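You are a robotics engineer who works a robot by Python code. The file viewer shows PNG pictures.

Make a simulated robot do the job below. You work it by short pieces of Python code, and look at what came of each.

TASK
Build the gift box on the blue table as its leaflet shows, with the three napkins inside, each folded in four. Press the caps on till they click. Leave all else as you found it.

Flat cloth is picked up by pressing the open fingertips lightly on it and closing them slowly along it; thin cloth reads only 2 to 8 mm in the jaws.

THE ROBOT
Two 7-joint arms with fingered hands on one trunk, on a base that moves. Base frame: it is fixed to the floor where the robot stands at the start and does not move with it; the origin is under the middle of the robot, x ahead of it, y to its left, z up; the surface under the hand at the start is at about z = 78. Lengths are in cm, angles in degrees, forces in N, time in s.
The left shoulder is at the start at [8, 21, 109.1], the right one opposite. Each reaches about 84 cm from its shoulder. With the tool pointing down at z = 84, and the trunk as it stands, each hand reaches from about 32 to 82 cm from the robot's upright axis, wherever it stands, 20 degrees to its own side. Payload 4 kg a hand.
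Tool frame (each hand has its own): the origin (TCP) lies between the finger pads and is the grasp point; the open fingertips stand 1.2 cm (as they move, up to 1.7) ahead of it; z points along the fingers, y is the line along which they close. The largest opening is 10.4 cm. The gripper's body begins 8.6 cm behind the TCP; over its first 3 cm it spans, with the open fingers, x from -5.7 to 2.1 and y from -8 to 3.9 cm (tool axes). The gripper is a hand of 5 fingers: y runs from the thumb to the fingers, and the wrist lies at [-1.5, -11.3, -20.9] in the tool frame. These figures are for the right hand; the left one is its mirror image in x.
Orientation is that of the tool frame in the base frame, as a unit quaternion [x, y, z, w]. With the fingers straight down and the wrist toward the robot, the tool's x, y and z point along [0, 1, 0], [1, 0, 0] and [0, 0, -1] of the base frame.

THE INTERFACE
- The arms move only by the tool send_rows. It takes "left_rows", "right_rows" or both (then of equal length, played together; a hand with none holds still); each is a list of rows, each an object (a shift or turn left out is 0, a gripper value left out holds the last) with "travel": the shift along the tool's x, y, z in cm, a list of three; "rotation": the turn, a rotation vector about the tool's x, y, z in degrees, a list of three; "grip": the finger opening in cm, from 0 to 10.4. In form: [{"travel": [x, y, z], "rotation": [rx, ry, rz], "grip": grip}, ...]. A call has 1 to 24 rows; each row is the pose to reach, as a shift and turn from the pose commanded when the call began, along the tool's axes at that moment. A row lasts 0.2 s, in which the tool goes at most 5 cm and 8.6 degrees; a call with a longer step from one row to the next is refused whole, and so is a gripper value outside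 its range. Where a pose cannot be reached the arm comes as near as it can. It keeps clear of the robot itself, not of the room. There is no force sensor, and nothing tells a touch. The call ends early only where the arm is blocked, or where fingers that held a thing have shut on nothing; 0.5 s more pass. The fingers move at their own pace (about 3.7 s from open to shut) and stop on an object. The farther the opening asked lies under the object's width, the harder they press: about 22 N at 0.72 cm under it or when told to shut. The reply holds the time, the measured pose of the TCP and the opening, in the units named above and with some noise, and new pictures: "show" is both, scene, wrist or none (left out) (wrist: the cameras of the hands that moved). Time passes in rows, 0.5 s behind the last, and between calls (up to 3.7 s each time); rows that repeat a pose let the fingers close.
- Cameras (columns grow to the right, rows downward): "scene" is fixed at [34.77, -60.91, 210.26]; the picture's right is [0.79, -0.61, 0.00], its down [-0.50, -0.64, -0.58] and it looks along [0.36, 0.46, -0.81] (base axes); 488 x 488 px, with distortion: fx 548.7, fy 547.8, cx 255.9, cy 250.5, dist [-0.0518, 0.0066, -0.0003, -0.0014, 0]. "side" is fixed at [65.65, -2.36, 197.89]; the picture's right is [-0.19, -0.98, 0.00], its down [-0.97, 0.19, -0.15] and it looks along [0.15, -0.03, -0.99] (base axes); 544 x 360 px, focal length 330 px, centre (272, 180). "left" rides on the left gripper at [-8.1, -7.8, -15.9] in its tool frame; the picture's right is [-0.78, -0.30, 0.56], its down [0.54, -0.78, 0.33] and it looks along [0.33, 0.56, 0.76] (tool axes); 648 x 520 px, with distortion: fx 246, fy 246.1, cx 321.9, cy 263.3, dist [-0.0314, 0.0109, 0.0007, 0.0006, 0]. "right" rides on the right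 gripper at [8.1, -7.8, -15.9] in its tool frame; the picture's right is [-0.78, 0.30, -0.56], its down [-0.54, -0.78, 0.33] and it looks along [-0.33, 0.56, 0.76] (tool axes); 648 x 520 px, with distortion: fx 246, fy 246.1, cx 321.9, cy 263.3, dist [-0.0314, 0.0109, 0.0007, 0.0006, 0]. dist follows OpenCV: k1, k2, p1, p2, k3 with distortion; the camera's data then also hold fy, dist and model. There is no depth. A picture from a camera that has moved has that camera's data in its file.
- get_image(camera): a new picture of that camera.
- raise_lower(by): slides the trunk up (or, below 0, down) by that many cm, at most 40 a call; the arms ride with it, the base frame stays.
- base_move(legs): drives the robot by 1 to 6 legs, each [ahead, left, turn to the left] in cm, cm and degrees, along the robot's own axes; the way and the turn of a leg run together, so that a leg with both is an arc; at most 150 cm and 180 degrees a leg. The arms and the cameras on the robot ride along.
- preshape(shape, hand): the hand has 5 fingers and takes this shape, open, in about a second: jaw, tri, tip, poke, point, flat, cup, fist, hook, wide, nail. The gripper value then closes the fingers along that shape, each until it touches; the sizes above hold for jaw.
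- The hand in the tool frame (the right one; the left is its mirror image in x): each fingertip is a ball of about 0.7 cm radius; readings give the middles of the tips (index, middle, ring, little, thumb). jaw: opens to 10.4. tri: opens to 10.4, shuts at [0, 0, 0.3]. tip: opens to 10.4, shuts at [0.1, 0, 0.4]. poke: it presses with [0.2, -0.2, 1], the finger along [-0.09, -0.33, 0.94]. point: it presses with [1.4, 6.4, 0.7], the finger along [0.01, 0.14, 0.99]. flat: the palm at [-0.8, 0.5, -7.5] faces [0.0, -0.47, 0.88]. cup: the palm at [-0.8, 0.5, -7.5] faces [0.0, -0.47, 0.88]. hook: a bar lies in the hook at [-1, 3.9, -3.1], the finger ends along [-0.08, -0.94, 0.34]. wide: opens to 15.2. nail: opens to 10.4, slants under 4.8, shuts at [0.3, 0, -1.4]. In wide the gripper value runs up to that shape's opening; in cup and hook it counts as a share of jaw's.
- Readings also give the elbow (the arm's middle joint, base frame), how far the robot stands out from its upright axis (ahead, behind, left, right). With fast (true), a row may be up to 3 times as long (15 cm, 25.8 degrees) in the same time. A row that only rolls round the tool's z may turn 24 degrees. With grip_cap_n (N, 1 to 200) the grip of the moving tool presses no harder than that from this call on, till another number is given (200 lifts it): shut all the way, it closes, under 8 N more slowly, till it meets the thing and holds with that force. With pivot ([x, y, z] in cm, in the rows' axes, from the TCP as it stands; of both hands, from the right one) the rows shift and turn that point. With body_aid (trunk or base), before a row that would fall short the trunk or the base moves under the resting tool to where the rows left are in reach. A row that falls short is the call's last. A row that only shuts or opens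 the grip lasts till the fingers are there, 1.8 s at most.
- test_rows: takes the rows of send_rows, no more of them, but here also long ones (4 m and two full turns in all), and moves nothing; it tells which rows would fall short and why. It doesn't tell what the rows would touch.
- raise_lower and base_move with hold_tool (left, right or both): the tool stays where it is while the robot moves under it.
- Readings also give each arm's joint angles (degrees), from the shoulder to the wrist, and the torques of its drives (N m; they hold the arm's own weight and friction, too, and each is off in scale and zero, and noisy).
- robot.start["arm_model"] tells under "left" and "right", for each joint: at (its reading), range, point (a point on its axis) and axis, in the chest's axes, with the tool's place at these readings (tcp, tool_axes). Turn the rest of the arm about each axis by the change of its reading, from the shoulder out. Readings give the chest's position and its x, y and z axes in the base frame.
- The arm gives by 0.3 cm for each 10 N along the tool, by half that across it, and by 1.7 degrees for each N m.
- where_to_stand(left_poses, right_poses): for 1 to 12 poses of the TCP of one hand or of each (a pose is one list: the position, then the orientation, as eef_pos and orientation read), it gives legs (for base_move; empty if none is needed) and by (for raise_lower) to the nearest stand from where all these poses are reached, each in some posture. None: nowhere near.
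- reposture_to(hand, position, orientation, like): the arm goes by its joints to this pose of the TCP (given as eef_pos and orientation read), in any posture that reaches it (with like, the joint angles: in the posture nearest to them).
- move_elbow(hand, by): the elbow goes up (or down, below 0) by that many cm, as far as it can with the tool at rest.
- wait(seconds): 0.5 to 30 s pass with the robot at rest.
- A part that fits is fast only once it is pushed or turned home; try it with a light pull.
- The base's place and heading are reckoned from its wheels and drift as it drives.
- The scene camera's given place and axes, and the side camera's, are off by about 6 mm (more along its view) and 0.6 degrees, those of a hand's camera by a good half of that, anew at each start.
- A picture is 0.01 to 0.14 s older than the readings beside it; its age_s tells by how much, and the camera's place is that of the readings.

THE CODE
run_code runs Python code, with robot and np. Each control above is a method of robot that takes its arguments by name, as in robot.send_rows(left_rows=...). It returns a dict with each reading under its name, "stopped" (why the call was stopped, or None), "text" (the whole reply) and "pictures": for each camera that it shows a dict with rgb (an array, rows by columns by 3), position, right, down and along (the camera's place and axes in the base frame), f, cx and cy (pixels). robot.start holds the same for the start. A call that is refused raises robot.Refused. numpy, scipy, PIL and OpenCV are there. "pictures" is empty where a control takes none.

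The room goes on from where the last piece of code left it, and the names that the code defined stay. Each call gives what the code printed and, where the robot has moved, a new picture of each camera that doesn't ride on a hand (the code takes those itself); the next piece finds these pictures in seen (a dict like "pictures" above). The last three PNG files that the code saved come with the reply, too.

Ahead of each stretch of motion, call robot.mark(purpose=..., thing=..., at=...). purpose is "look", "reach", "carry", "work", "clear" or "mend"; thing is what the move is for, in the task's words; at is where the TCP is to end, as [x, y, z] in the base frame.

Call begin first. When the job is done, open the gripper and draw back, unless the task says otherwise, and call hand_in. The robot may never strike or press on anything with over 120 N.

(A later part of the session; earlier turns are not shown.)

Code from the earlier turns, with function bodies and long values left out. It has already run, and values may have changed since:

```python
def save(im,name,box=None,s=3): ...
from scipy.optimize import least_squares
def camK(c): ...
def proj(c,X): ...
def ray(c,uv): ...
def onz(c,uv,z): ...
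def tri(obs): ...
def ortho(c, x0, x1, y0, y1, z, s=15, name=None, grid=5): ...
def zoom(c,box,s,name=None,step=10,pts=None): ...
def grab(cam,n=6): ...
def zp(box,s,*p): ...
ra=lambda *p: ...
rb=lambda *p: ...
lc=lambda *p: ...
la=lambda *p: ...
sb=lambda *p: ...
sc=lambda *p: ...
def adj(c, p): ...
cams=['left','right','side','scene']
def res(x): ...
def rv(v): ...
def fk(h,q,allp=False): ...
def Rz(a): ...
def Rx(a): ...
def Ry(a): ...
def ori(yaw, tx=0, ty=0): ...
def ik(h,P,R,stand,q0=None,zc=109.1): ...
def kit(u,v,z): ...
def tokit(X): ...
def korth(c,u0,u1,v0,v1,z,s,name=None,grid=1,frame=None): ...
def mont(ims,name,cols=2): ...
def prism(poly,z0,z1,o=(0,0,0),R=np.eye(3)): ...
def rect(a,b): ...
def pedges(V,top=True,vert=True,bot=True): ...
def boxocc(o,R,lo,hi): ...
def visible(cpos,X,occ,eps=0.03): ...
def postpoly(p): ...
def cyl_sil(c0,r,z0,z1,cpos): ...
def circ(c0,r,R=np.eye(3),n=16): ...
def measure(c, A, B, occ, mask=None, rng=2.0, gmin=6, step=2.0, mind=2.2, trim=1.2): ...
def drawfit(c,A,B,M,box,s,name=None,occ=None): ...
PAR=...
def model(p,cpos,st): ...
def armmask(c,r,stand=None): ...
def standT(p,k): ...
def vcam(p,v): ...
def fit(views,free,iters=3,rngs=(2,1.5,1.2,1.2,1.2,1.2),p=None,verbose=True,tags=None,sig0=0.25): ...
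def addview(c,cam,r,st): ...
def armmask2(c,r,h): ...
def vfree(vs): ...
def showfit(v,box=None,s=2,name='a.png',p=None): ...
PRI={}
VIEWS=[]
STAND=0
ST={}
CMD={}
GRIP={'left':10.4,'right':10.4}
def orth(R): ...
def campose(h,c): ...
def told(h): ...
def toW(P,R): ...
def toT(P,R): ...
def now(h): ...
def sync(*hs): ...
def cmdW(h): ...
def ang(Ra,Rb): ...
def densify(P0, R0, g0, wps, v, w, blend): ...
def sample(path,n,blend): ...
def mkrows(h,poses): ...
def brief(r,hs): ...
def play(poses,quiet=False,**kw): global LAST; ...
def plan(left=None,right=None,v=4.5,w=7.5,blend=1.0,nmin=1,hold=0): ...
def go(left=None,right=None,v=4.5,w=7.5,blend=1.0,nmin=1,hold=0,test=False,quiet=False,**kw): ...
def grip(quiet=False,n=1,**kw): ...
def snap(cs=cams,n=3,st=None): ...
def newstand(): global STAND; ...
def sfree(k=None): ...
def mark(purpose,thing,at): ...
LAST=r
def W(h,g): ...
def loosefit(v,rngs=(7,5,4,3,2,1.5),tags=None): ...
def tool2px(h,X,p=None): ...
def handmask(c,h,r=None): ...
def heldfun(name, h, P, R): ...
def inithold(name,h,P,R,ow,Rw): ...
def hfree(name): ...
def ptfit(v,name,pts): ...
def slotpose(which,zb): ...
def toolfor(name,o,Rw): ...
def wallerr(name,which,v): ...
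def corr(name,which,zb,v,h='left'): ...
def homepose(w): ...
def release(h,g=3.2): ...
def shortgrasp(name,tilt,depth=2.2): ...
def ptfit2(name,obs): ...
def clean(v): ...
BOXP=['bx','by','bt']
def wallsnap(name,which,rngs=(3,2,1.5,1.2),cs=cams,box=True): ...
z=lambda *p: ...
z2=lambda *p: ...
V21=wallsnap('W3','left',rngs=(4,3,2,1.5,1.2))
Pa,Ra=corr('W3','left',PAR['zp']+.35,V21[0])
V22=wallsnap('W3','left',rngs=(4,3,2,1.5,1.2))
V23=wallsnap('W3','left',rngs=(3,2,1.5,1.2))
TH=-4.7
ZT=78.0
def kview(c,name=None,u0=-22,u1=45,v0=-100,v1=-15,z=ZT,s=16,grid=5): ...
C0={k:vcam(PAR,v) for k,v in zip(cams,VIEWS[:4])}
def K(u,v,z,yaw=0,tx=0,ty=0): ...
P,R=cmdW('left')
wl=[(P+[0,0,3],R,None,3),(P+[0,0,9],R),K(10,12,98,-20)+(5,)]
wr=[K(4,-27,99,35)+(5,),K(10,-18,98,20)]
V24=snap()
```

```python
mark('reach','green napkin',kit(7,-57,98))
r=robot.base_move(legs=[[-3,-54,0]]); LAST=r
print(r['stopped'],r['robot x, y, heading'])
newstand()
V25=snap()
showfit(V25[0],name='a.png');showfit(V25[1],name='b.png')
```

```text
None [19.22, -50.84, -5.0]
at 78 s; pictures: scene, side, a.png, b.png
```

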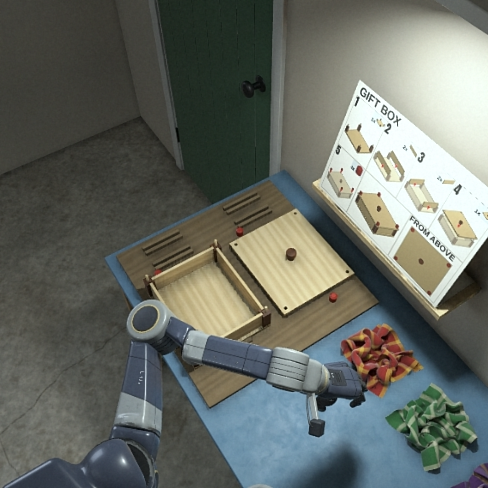

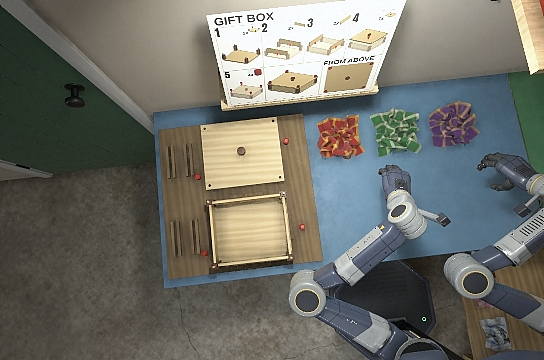

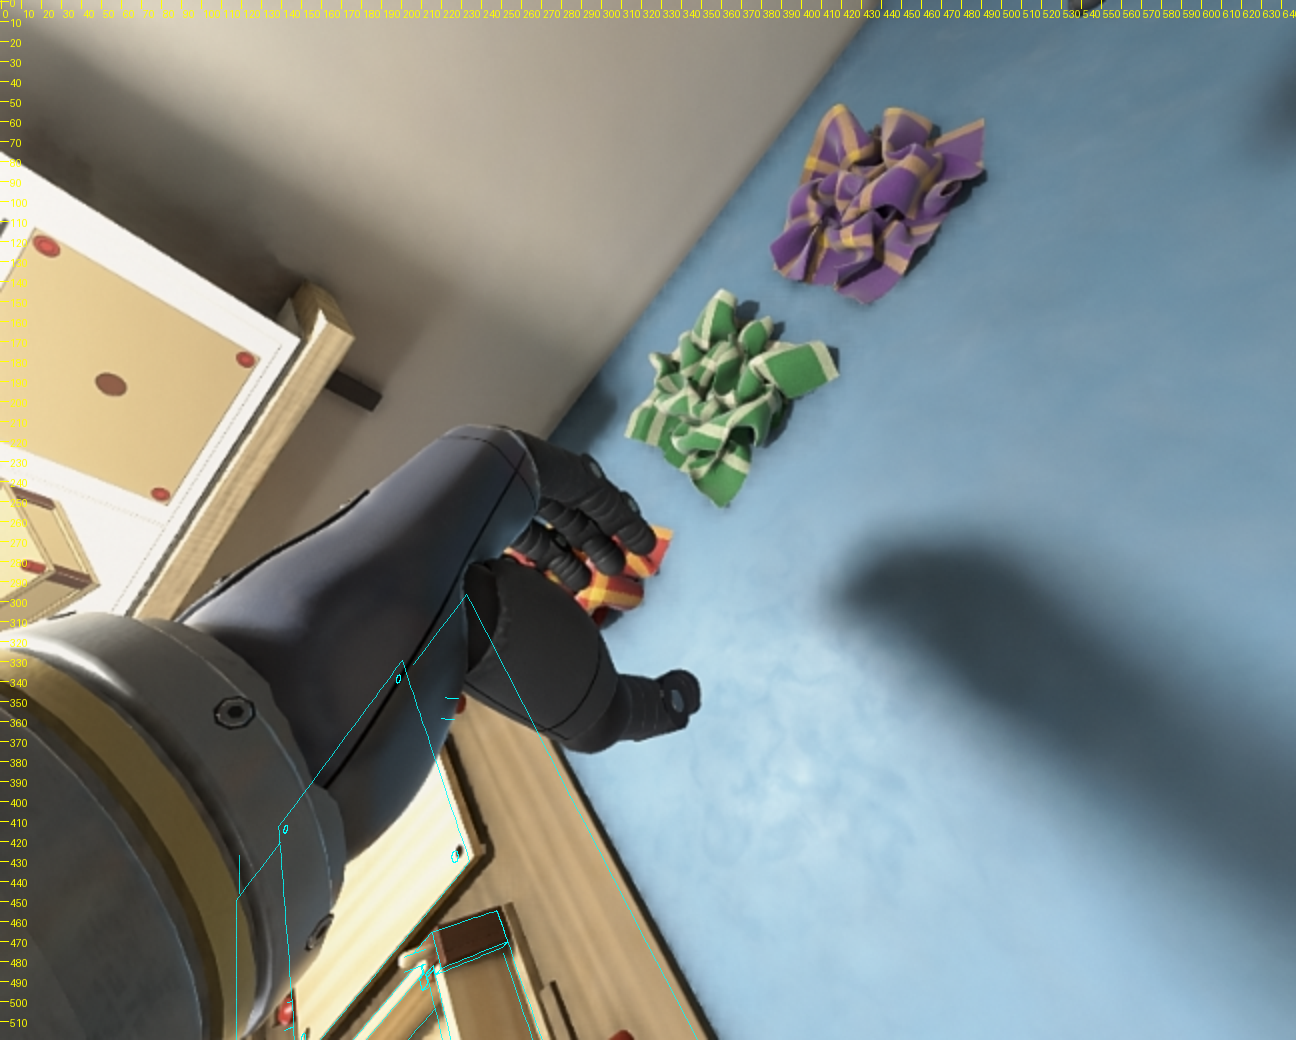

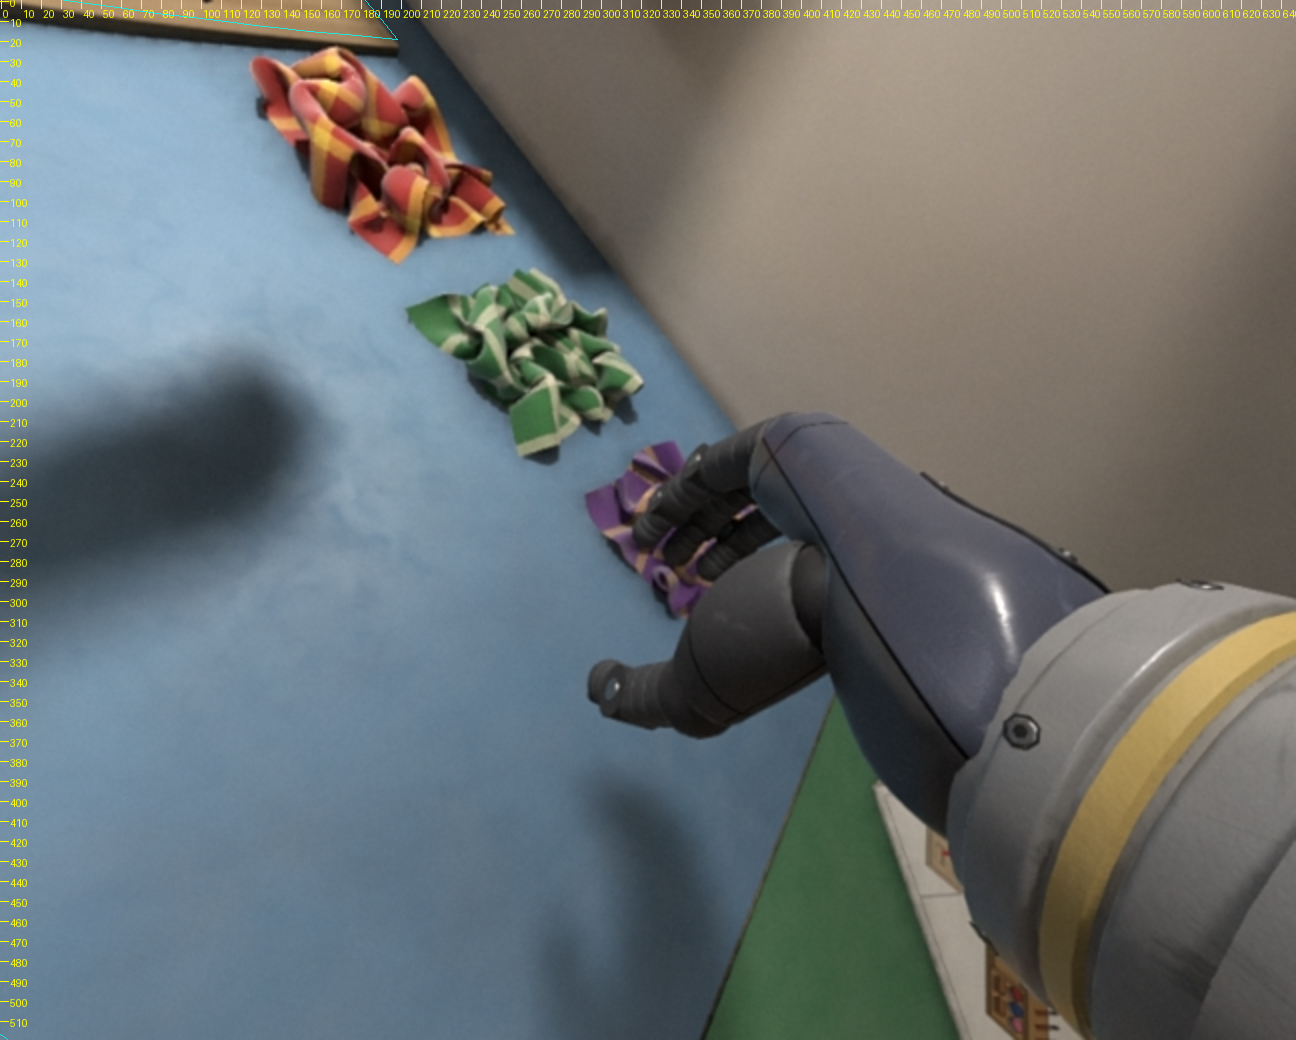

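```python
def standpts(obs):
    ks=sfree()
    def rs(x):
        p=dict(PAR);p.update(zip(ks,x)); return np.concatenate([proj(vcam(p,v),X)-uv for v,X,uv in obs])
    s=least_squares(rs,[PAR[k] for k in ks]); PAR.update(zip(ks,s.x)); print(s.x,s.fun)
    for k in ks: PRI[k]=(PAR[k],.5)
h2=lambda *p:zp((0,0),2,*p)
lidR=Rz(PAR['lt']); lido=np.array([PAR['lx'],PAR['ly'],0])
sc7=lambda *p:zp((325,310),7,*p)
gNL=onz(C0['scene'],sc7(422,752),78.15); rNR=onz(C0['scene'],sc7(393,615),78.15); print(tokit(gNL),tokit(rNR))
standpts([(V25[0],lido+lidR@[-10.5,-12.5,PAR['zl']],h2(459,850)),(V25[0],gNL,h2(724,507)),(V25[1],gNL,h2(406,311)),(V25[1],rNR,h2(399,263)),(V25[0],rNR,h2(672,528)),
  (V25[1],np.array([PAR['kx'],PAR['ky'],0])+Rz(PAR['kt'])@[PAR['ka'],-PAR['kb'],PAR['zb']],h2(398,49))])
for v in V25: v['skip']=['set']
fit(V25[:2],sfree()+vfree(V25[:2]),3,rngs=(2.5,2,1.5))
CL,CR,CS,CC=[vcam(PAR,v) for v in V25]
zoom(CL,(300,135,430,265),9,'a.png');zoom(CR,(195,120,335,245),9,'b.png')
mont([kview(c,None,15,42,-70,-44,78.2,24) for c in (CL,CR,CS,CC)],'c.png')
```

```text
[ 21.15 -49.15  78.15] [ 23.53 -44.79  78.15]
[-0.22  0.86  0.16] [ 0.84  0.67 -1.31  1.18  1.96  1.16 -0.23  0.4   0.94  2.55  2.01 -0.95]
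left90:280/0.13 right91:205/0.07
s2x=-0.31(0.07), s2y=0.73(0.06), s2t=0.24(0.07)
at 78 s; pictures: a.png, b.png, c.png
```

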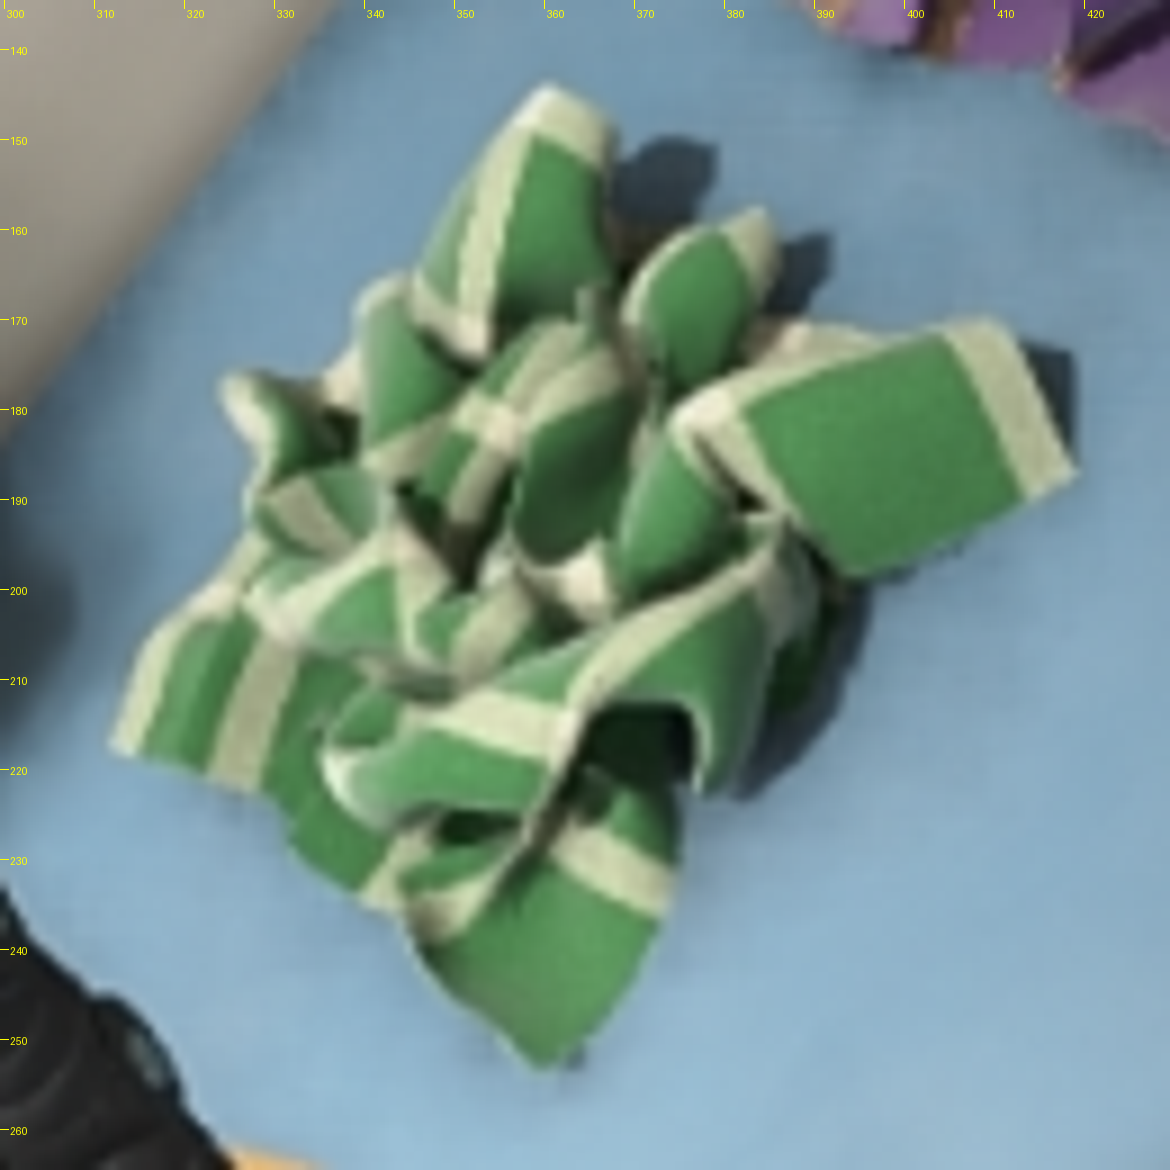

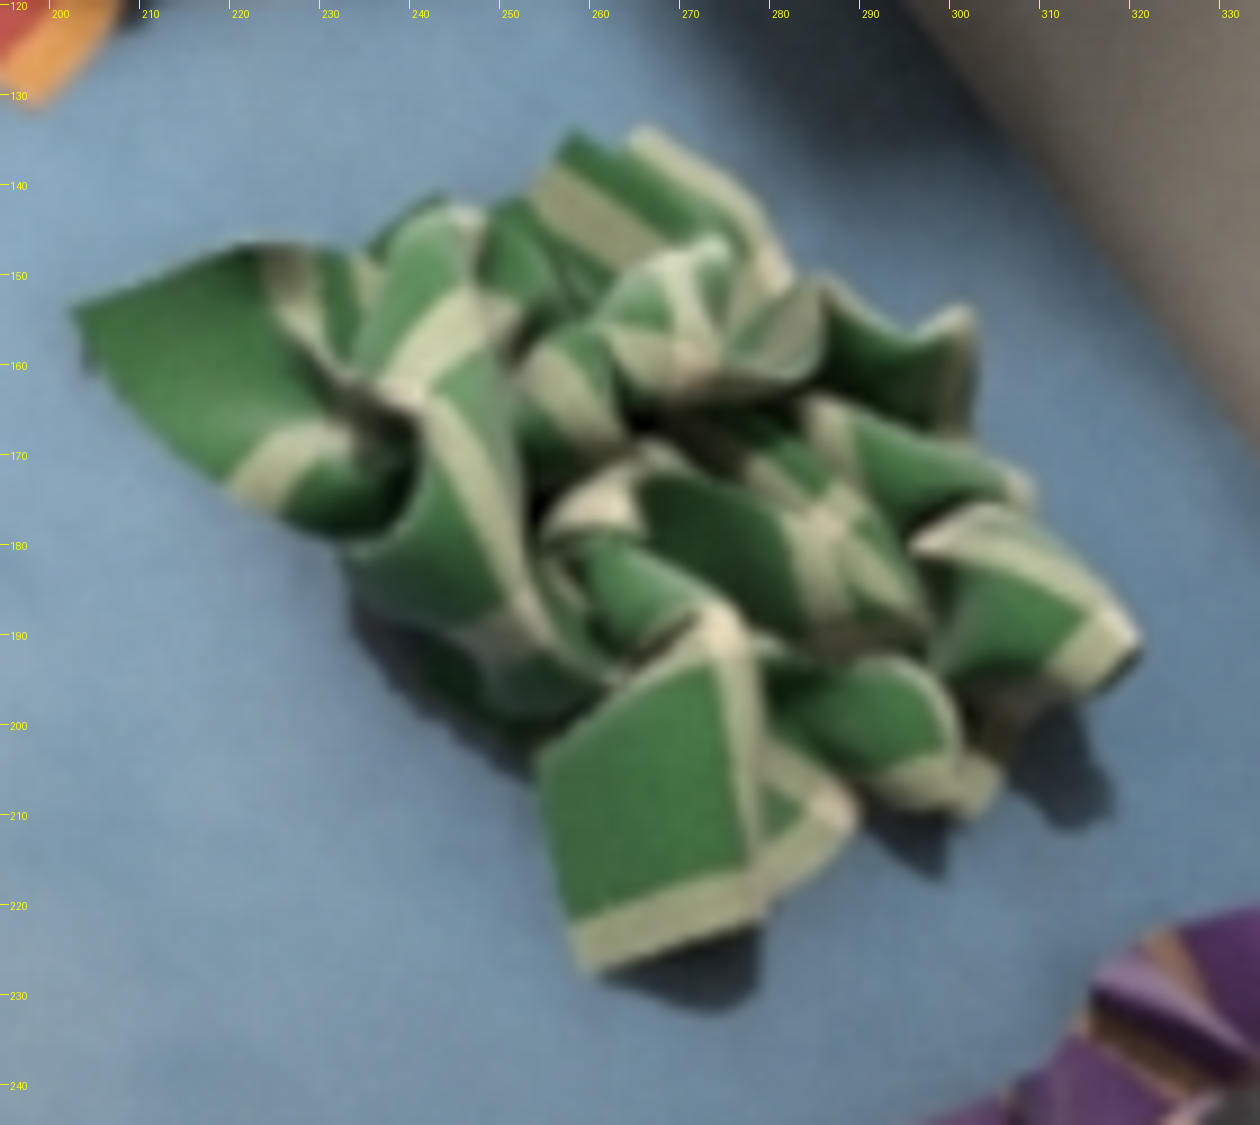

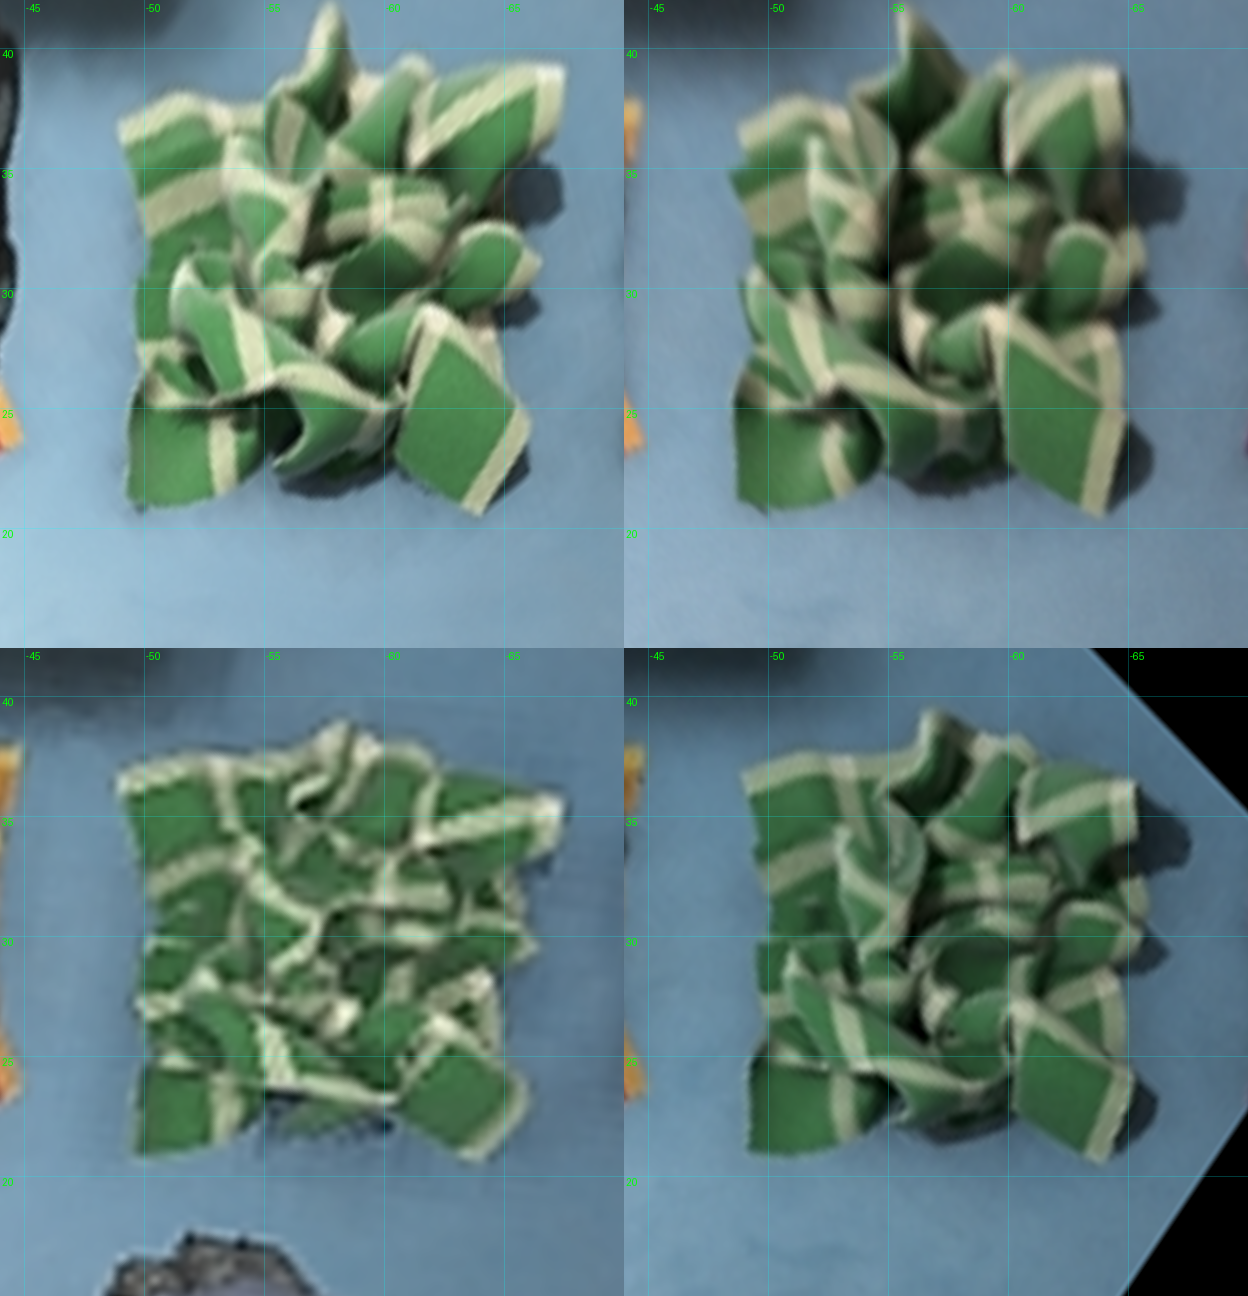

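```python
gl=K(22.6,-50.9,79,-42); gr=K(22.8,-63.3,79,30)
mark('reach','near corners of the green napkin',gl[0])
for h in ('left','right'):
    r=robot.preshape(shape='tri',hand=h); LAST=r; GRIP[h]=r[h+'_opening']; print(r[h+'_fingertips'],r[h+'_opening'])
sync()
up=lambda PR,dz,*a:(PR[0]+[0,0,dz],PR[1])+a
wl=[W('left',3.0),up(gl,10),up(gl,4,None,2)]; wr=[W('right',3.0),up(gr,10),up(gr,4,None,2)]
go(left=wl,right=wr,test=True)
r=go(left=wl,right=wr,nmin=11)
print(r['left_fingertips'],r['right_fingertips'])
def look(n=2):
    out=[]
    for k in cams:
        c=grab(k,n); out.append(vcam(PAR,dict(c=c,cam=k,stand=STAND,id=-1)))
    return out
def tipsW(h): P,R=now(h); return np.array(LAST[h+'_fingertips'])@R.T+P
CL,CR,CS,CC=look()
print(tokit(tipsW('left')),tokit(tipsW('right')))
zoom(CL,(220,170,460,400),5,'a.png');zoom(CR,(190,170,430,400),5,'b.png')
```

```text
[[-0.81, 5.6, 0.42], [0.94, 5.78, 0.4], [2.55, -0.76, -5.12], [3.52, -1.01, -5.53], [0.04, -5.9, 0.22]] 9.55
[[0.94, 5.8, 0.28], [-0.89, 5.86, 0.39], [-2.48, -0.7, -5.2], [-3.62, -0.96, -5.76], [0.03, -5.9, 0.15]] 9.55
8 rows; every row is in reach
left fingertips at the last pose, as now bent (base frame): [[90.8, -53.7, 82.9], [92.0, -52.5, 82.8], [88.7, -46.6, 88.7], [89.5, -45.7, 89.4], [83.4, -44.5, 83.1]]
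right fingertips at the last pose, as now bent (base frame): [[91.4, -57.8, 82.8], [92.1, -59.5, 82.7], [86.9, -63.7, 88.4], [87.3, -64.9, 88.9], [81.1, -63.7, 82.9]]
t=83.0 stopped=None
 left: P=[ 87.22 -47.9   83.05] err=[0.03 0.02 0.05] rot=[0.21 0.   0.25] open=2.81 q=[21, 78, -78, 52, 82, -56, -14]
 right: P=[ 86.47 -60.27  83.06] err=[0.09 0.03 0.06] rot=[ 0.13  0.04 -0.03] open=3.03 q=[-38, 80, 82, 54, -48, -66, -52]
[[-0.8, 2.17, 0.39], [0.9, 2.22, 0.36], [2.47, -0.76, -5.51], [3.55, -0.82, -6.19], [-0.02, -2.35, 0.29]] [[0.94, 2.16, 0.41], [-0.89, 2.2, 0.47], [-2.39, -0.76, -5.47], [-3.64, -0.8, -6.16], [-0.04, -2.26, 0.27]]
[[ 23.71 -52.92  82.65]
 [ 24.88 -51.68  82.69]
 [ 23.71 -48.55  88.57]
 [ 24.38 -47.7   89.25]
 [ 20.86 -49.33  82.77]] [[ 24.29 -61.37  82.66]
 [ 25.24 -62.93  82.59]
 [ 23.43 -65.72  88.53]
 [ 24.02 -66.83  89.22]
 [ 20.95 -64.43  82.79]]
at 83 s; pictures: scene, side, a.png, b.png
```

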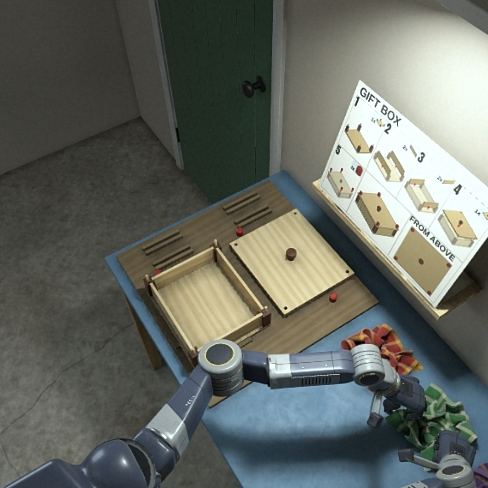

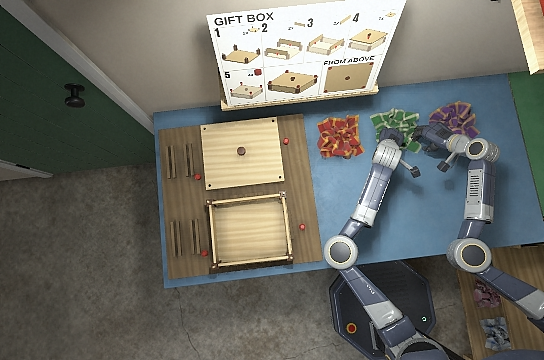

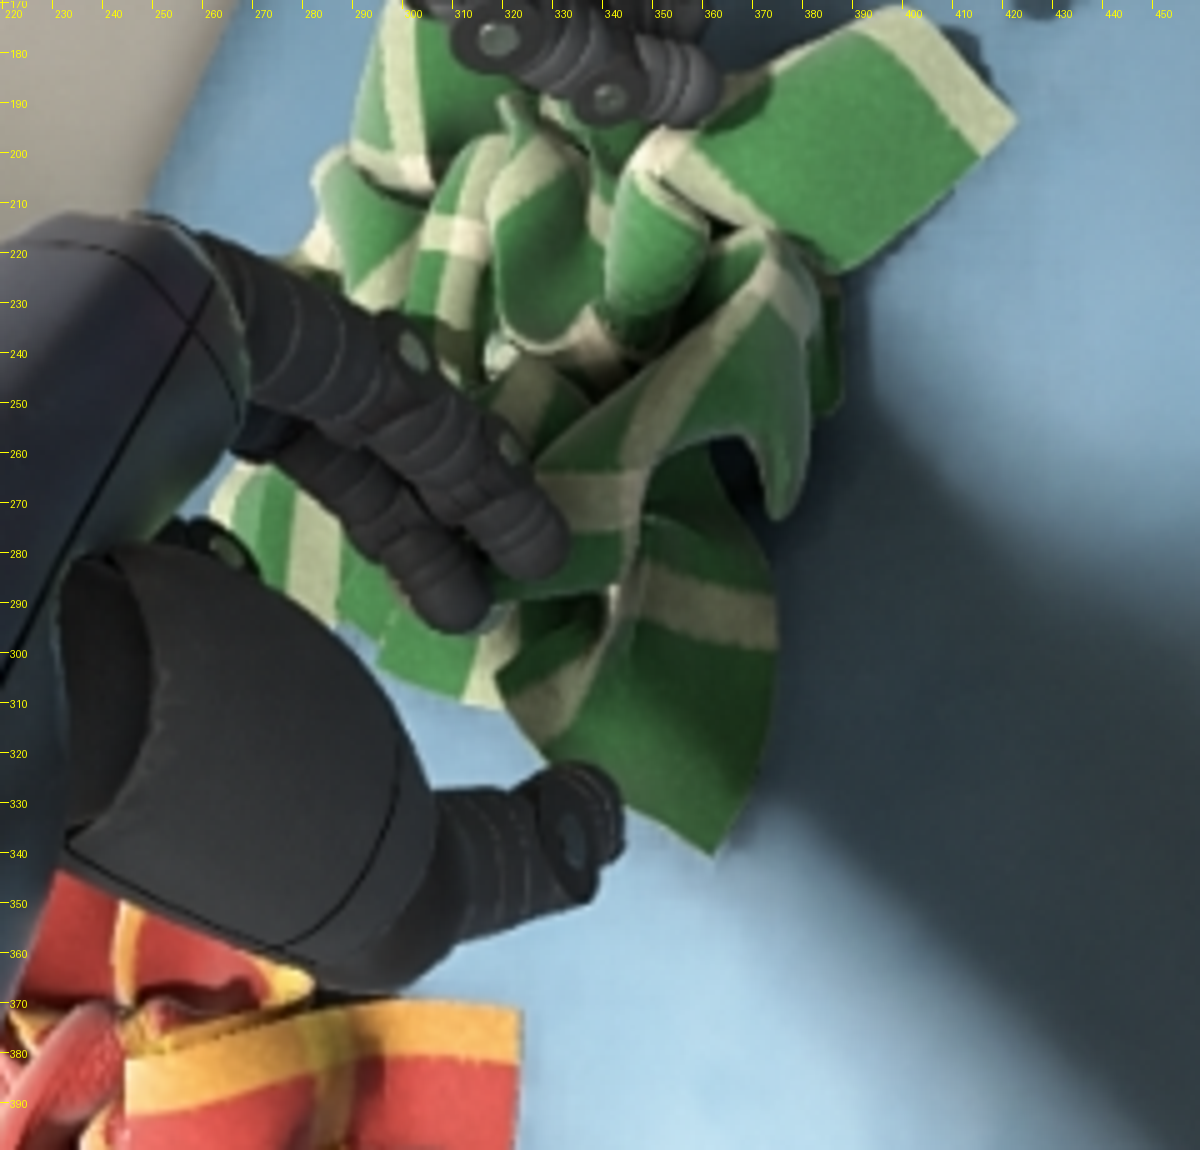

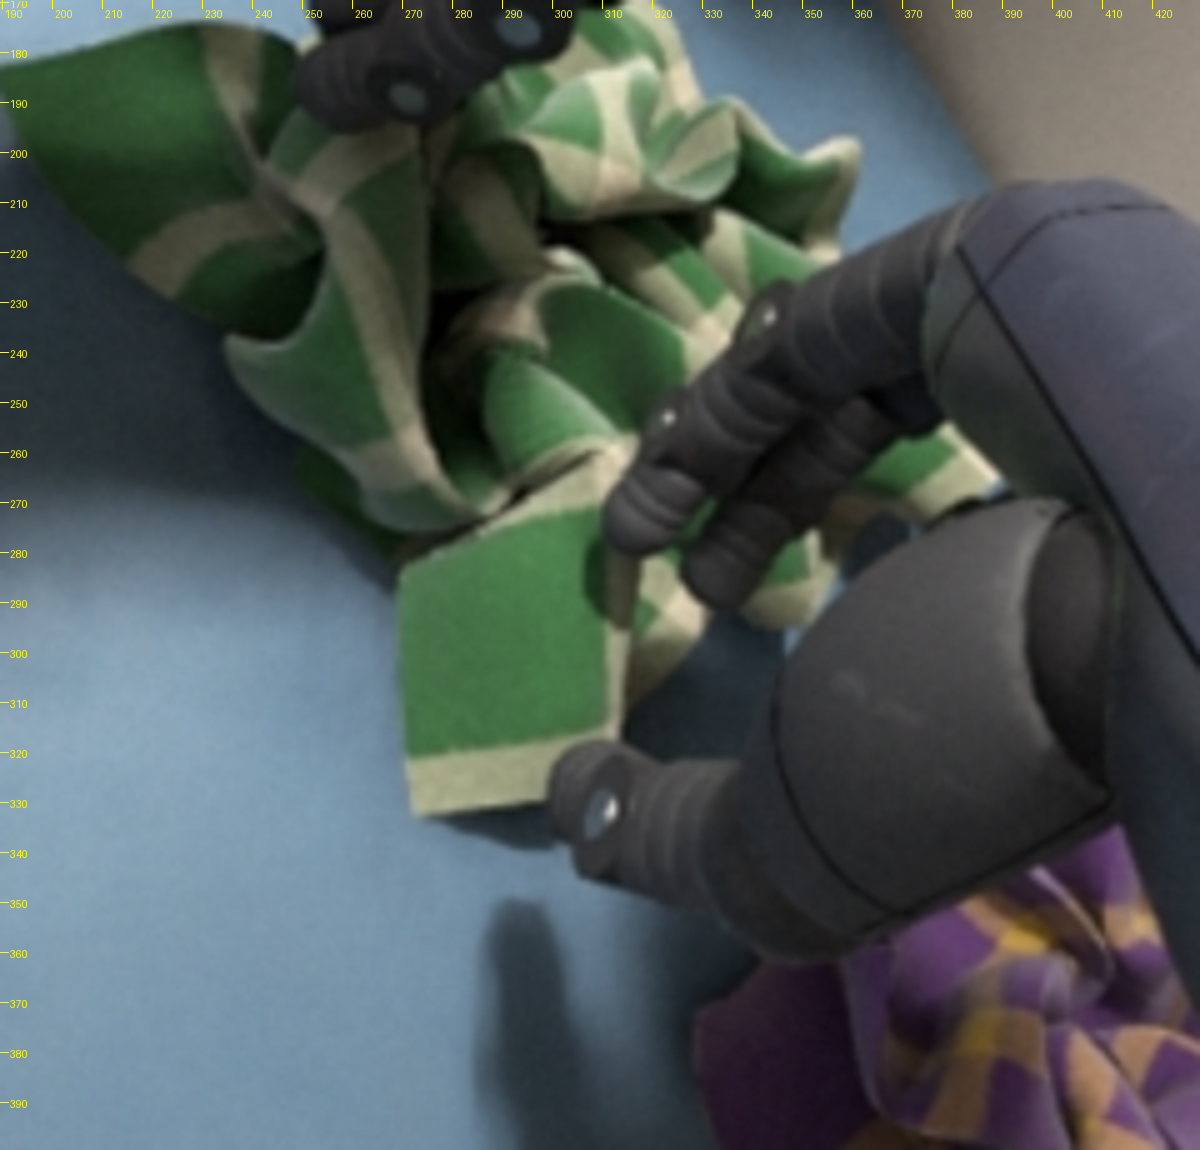

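```python
zl=lambda *p:zp((220,170),5,*p); zr=lambda *p:zp((190,170),5,*p)
for n,a,b in [('NL',(713,856),(-3,70)),('NR',(1018,120),(413,816)),('NRc_right',(905,5),(622,765)),('NRc_near',(845,272),(399,574)),('NRc_far',(650,145),(622,445)),('ridge',(640,500),(295,165)),('bump',(778,518),(226,343)),('stripe_near',(777,622),(150,283))]:
    X,e=tri([(CL,zl(*a)),(CR,zr(*b))]); print(n,tokit(X),e)
```

```text
NL [ 20.69 -49.21  78.93] [0.04, 0.04]
NR [ 20.38 -63.91  78.19] [0.05, 0.05]
NRc_right [ 22.71 -65.03  80.4 ] [0.35, 0.35]
NRc_near [ 22.36 -60.17  78.73] [0.05, 0.05]
NRc_far [ 24.76 -60.34  82.91] [0.09, 0.09]
ridge [ 22.03 -54.12  83.1 ] [0.08, 0.08]
bump [ 21.67 -55.15  79.08] [0.04, 0.04]
stripe_near [ 21.37 -53.42  78.33] [0.01, 0.01]
at 83 s; pictures: none, as the robot has not moved
```

```python
sync()
gl=K(21.7,-50.1,79.05,-42); gr=K(21.4,-63.55,79.05,28)
r=go(left=[up(gl,2.5),up(gl,0,None,.8)],right=[up(gr,2.5),up(gr,0,None,.8)],v=1.5,blend=.5)
print(r['left_fingertips'],r['right_fingertips'])
A1=look()
def closeslow(hs,g0=None,step=.5):
    g0=max(GRIP[h] for h in hs); gs=list(np.arange(g0-step,0.2,-step))+[0.,0.]
    return play({h:[CMD[h]+(min(g,GRIP[h]),) for g in gs] for h in hs})
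r=closeslow(['left','right'])
print(r['left_fingertips'],r['right_fingertips'])
CL,CR,CS,CC=look()
def br(c,g=.7): c=dict(c); c['rgb']=(255*(c['rgb']/255.)**g).astype(np.uint8); return c
mont([zoom(br(A1[0]),(250,130,450,390),3.4),zoom(br(A1[1]),(190,130,390,390),3.4)],'a.png');mont([zoom(br(CL),(250,130,450,390),3.4),zoom(br(CR),(190,130,390,390),3.4)],'b.png')
```

```text
t=84.5 stopped=None
 left: P=[ 86.37 -47.04  79.09] err=[0.   0.01 0.04] rot=[ 0.1  -0.06 -0.28] open=2.81 q=[23, 73, -78, 53, 79, -53, -16]
 right: P=[ 84.98 -60.4   79.16] err=[0.02 0.04 0.11] rot=[-0.2  -0.29  0.11] open=3.03 q=[-41, 75, 83, 58, -45, -62, -53]
[[-0.8, 2.17, 0.39], [0.9, 2.22, 0.36], [2.47, -0.76, -5.51], [3.55, -0.82, -6.19], [-0.02, -2.35, 0.29]] [[0.94, 2.16, 0.41], [-0.89, 2.2, 0.47], [-2.39, -0.76, -5.47], [-3.64, -0.8, -6.16], [-0.04, -2.26, 0.27]]
t=88.6 stopped=None
 left: P=[ 86.37 -47.07  79.01] err=[ 0.01 -0.02 -0.04] rot=[-0.11 -0.01 -0.25] open=0.44 q=[23, 73, -78, 53, 79, -53, -16]
 right: P=[ 84.98 -60.38  79.11] err=[0.02 0.05 0.06] rot=[-0.2  -0.23  0.13] open=0.0 q=[-41, 75, 83, 58, -45, -62, -53]
[[-0.87, 0.82, 0.37], [0.82, 0.49, 0.06], [2.53, -0.5, -6.47], [3.77, -0.61, -7.1], [-0.21, -0.06, -0.01]] [[1.13, 0.0, 0.24], [-0.93, 0.01, 0.29], [-2.53, -0.69, -6.15], [-3.54, -0.68, -6.78], [0.16, 0.05, 0.16]]
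at 89 s; pictures: scene, side, a.png, b.png
```

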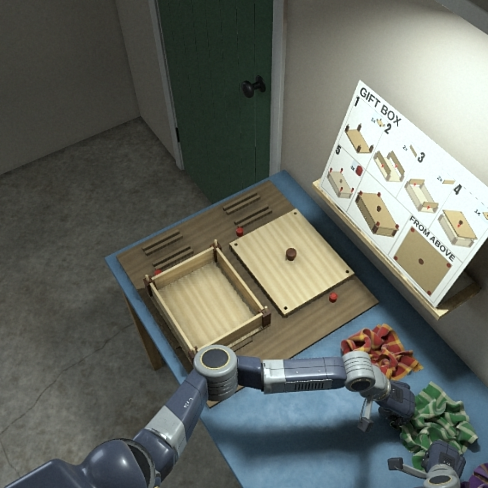

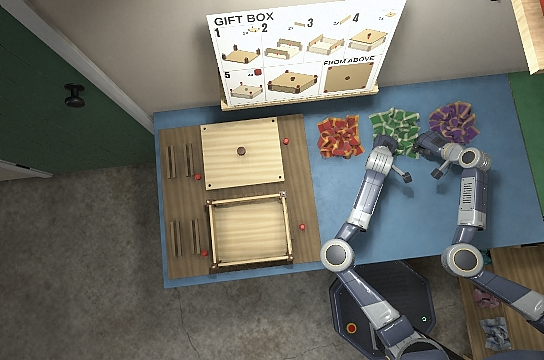

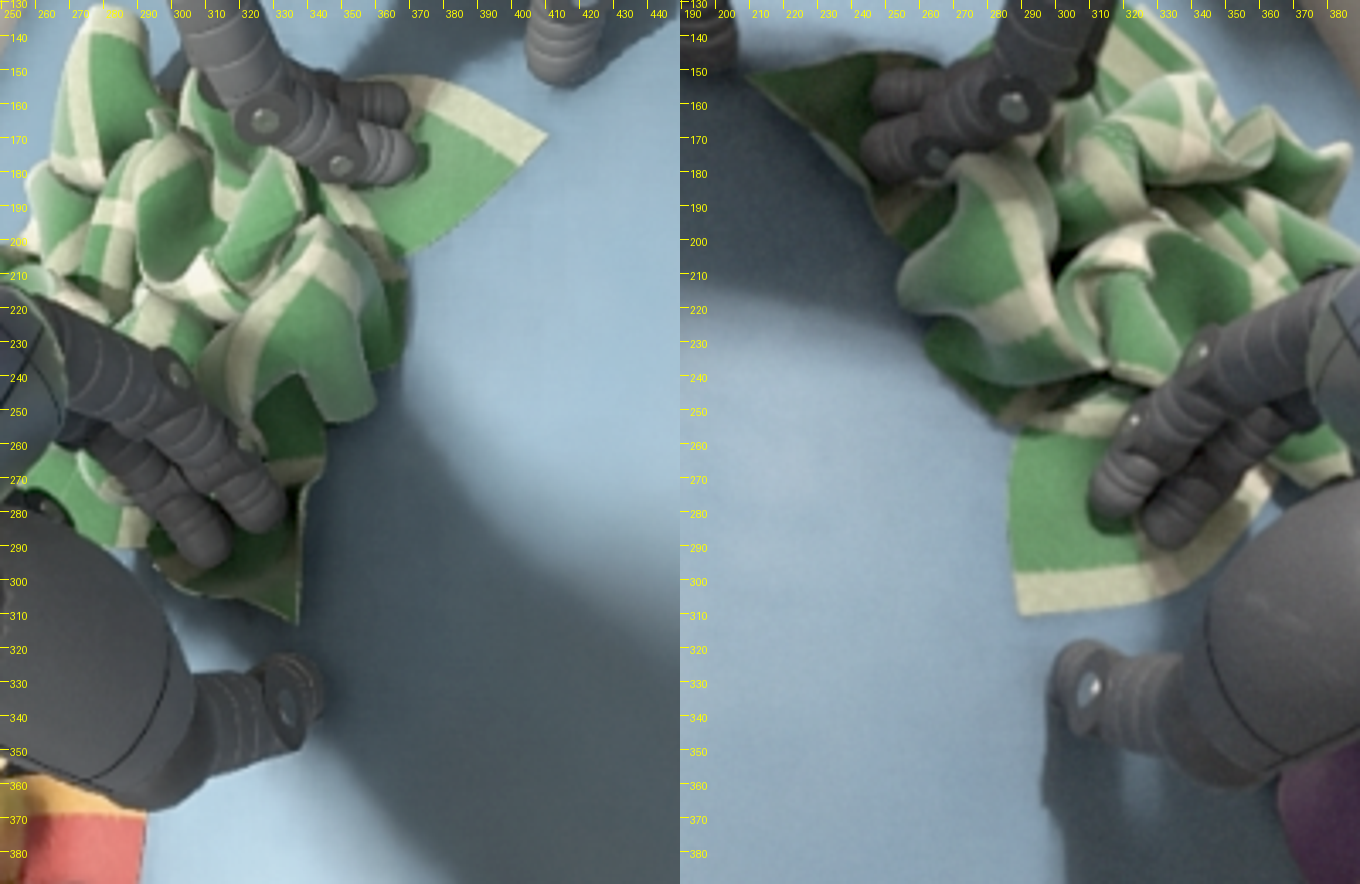

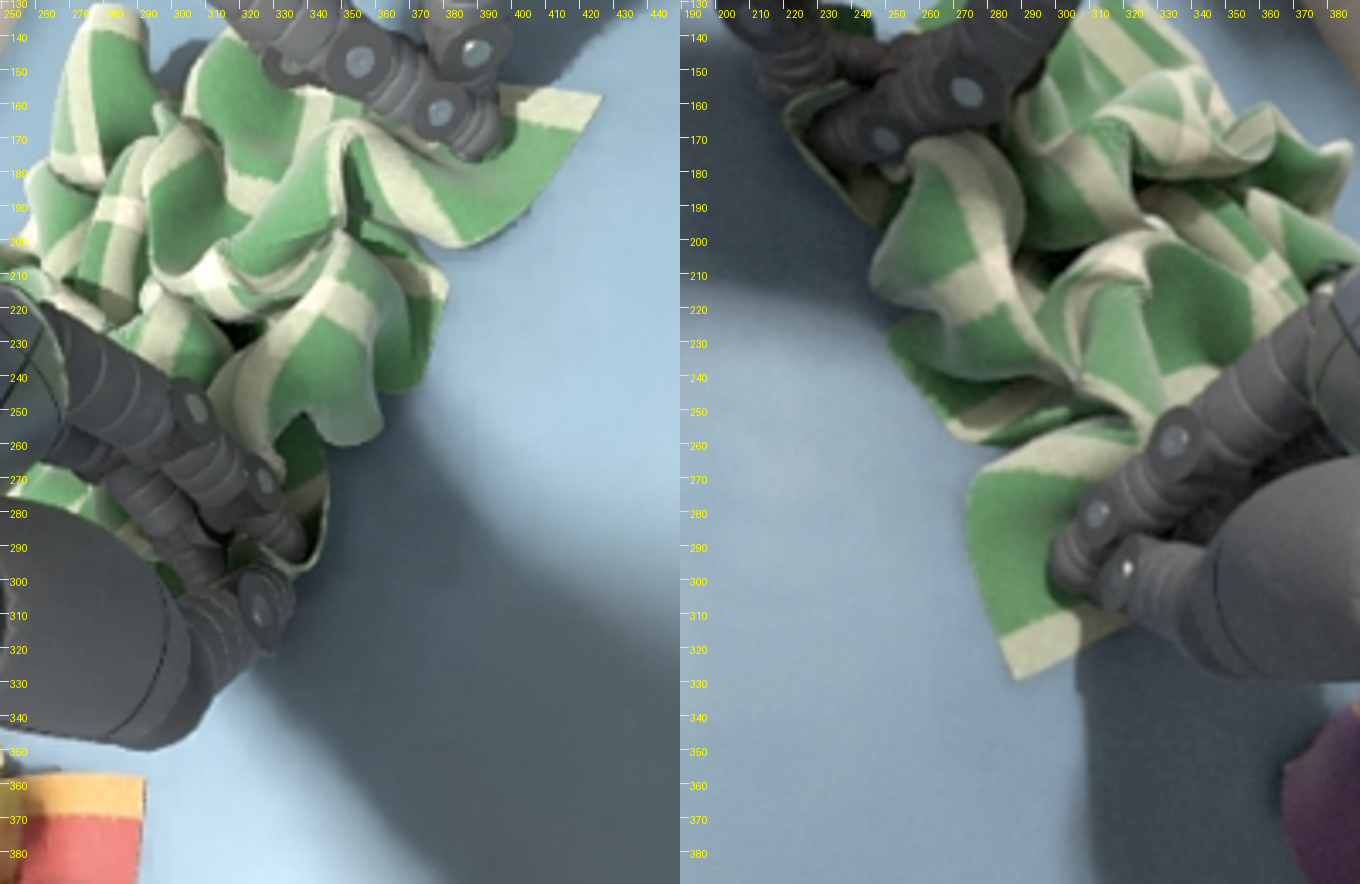

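```python
zl=lambda *p:zp((250,130),3.4,*p); zr=lambda x,y:zp((190,130),3.4,x-680,y)
X,e=tri([(CL,zl(601,97)),(CR,zr(1017,679))]); print(tokit(X),e)
X2,e=tri([(CL,zl(460,247)),(CR,zr(973,470))]); print(tokit(X2),e)
cu,cv,_=tokit(X)
d=np.array([np.cos(np.radians(22)),np.sin(np.radians(22))])
c=np.array([cu,cv])+3.0*d; print(c)
gr=K(c[0],c[1],78.8,25)
mark('mend','near right corner of the green napkin',gr[0])
P,R=cmdW('right')
r=go(right=[(P+[0,0,1.2],R,None,.6),(gr[0]+[0,0,1.5],gr[1],3.0,.2),up(gr,0,3.0,.6)],blend=0)
print(r['right_fingertips'])
A1=look()
r=closeslow(['right'],step=.6)
print(r['right_fingertips'])
CL,CR,CS,CC=look()
mont([zoom(br(A1[0]),(280,100,480,300),3.4),zoom(br(A1[1]),(210,200,410,400),3.4),zoom(br(CL),(280,100,480,300),3.4),zoom(br(CR),(210,200,410,400),3.4)],'a.png')
```

```text
[ 18.4  -63.97  78.21] [0.01, 0.01]
[ 20.25 -59.62  78.54] [0.09, 0.09]
[ 21.18 -62.84]
t=90.8 stopped=None
 right: P=[ 84.85 -59.7   79.14] err=[0.05 0.01 0.34] rot=[-0.2  -0.18  0.2 ] open=2.92 q=[-42, 75, 84, 59, -47, -60, -49]
[[0.86, 2.17, 0.38], [-0.89, 2.19, 0.4], [-2.48, -0.7, -5.51], [-3.77, -0.83, -6.23], [0.03, -2.32, 0.28]]
t=92.9 stopped=None
 right: P=[ 84.82 -59.64  79.03] err=[0.02 0.07 0.23] rot=[-0.1  -0.18  0.24] open=0.59 q=[-43, 75, 84, 59, -47, -60, -49]
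[[0.89, 0.8, 0.27], [-0.99, 0.22, 0.01], [-2.47, -0.49, -6.46], [-3.64, -0.54, -7.09], [0.13, 0.37, -0.24]]
at 93 s; pictures: scene, side, a.png
```

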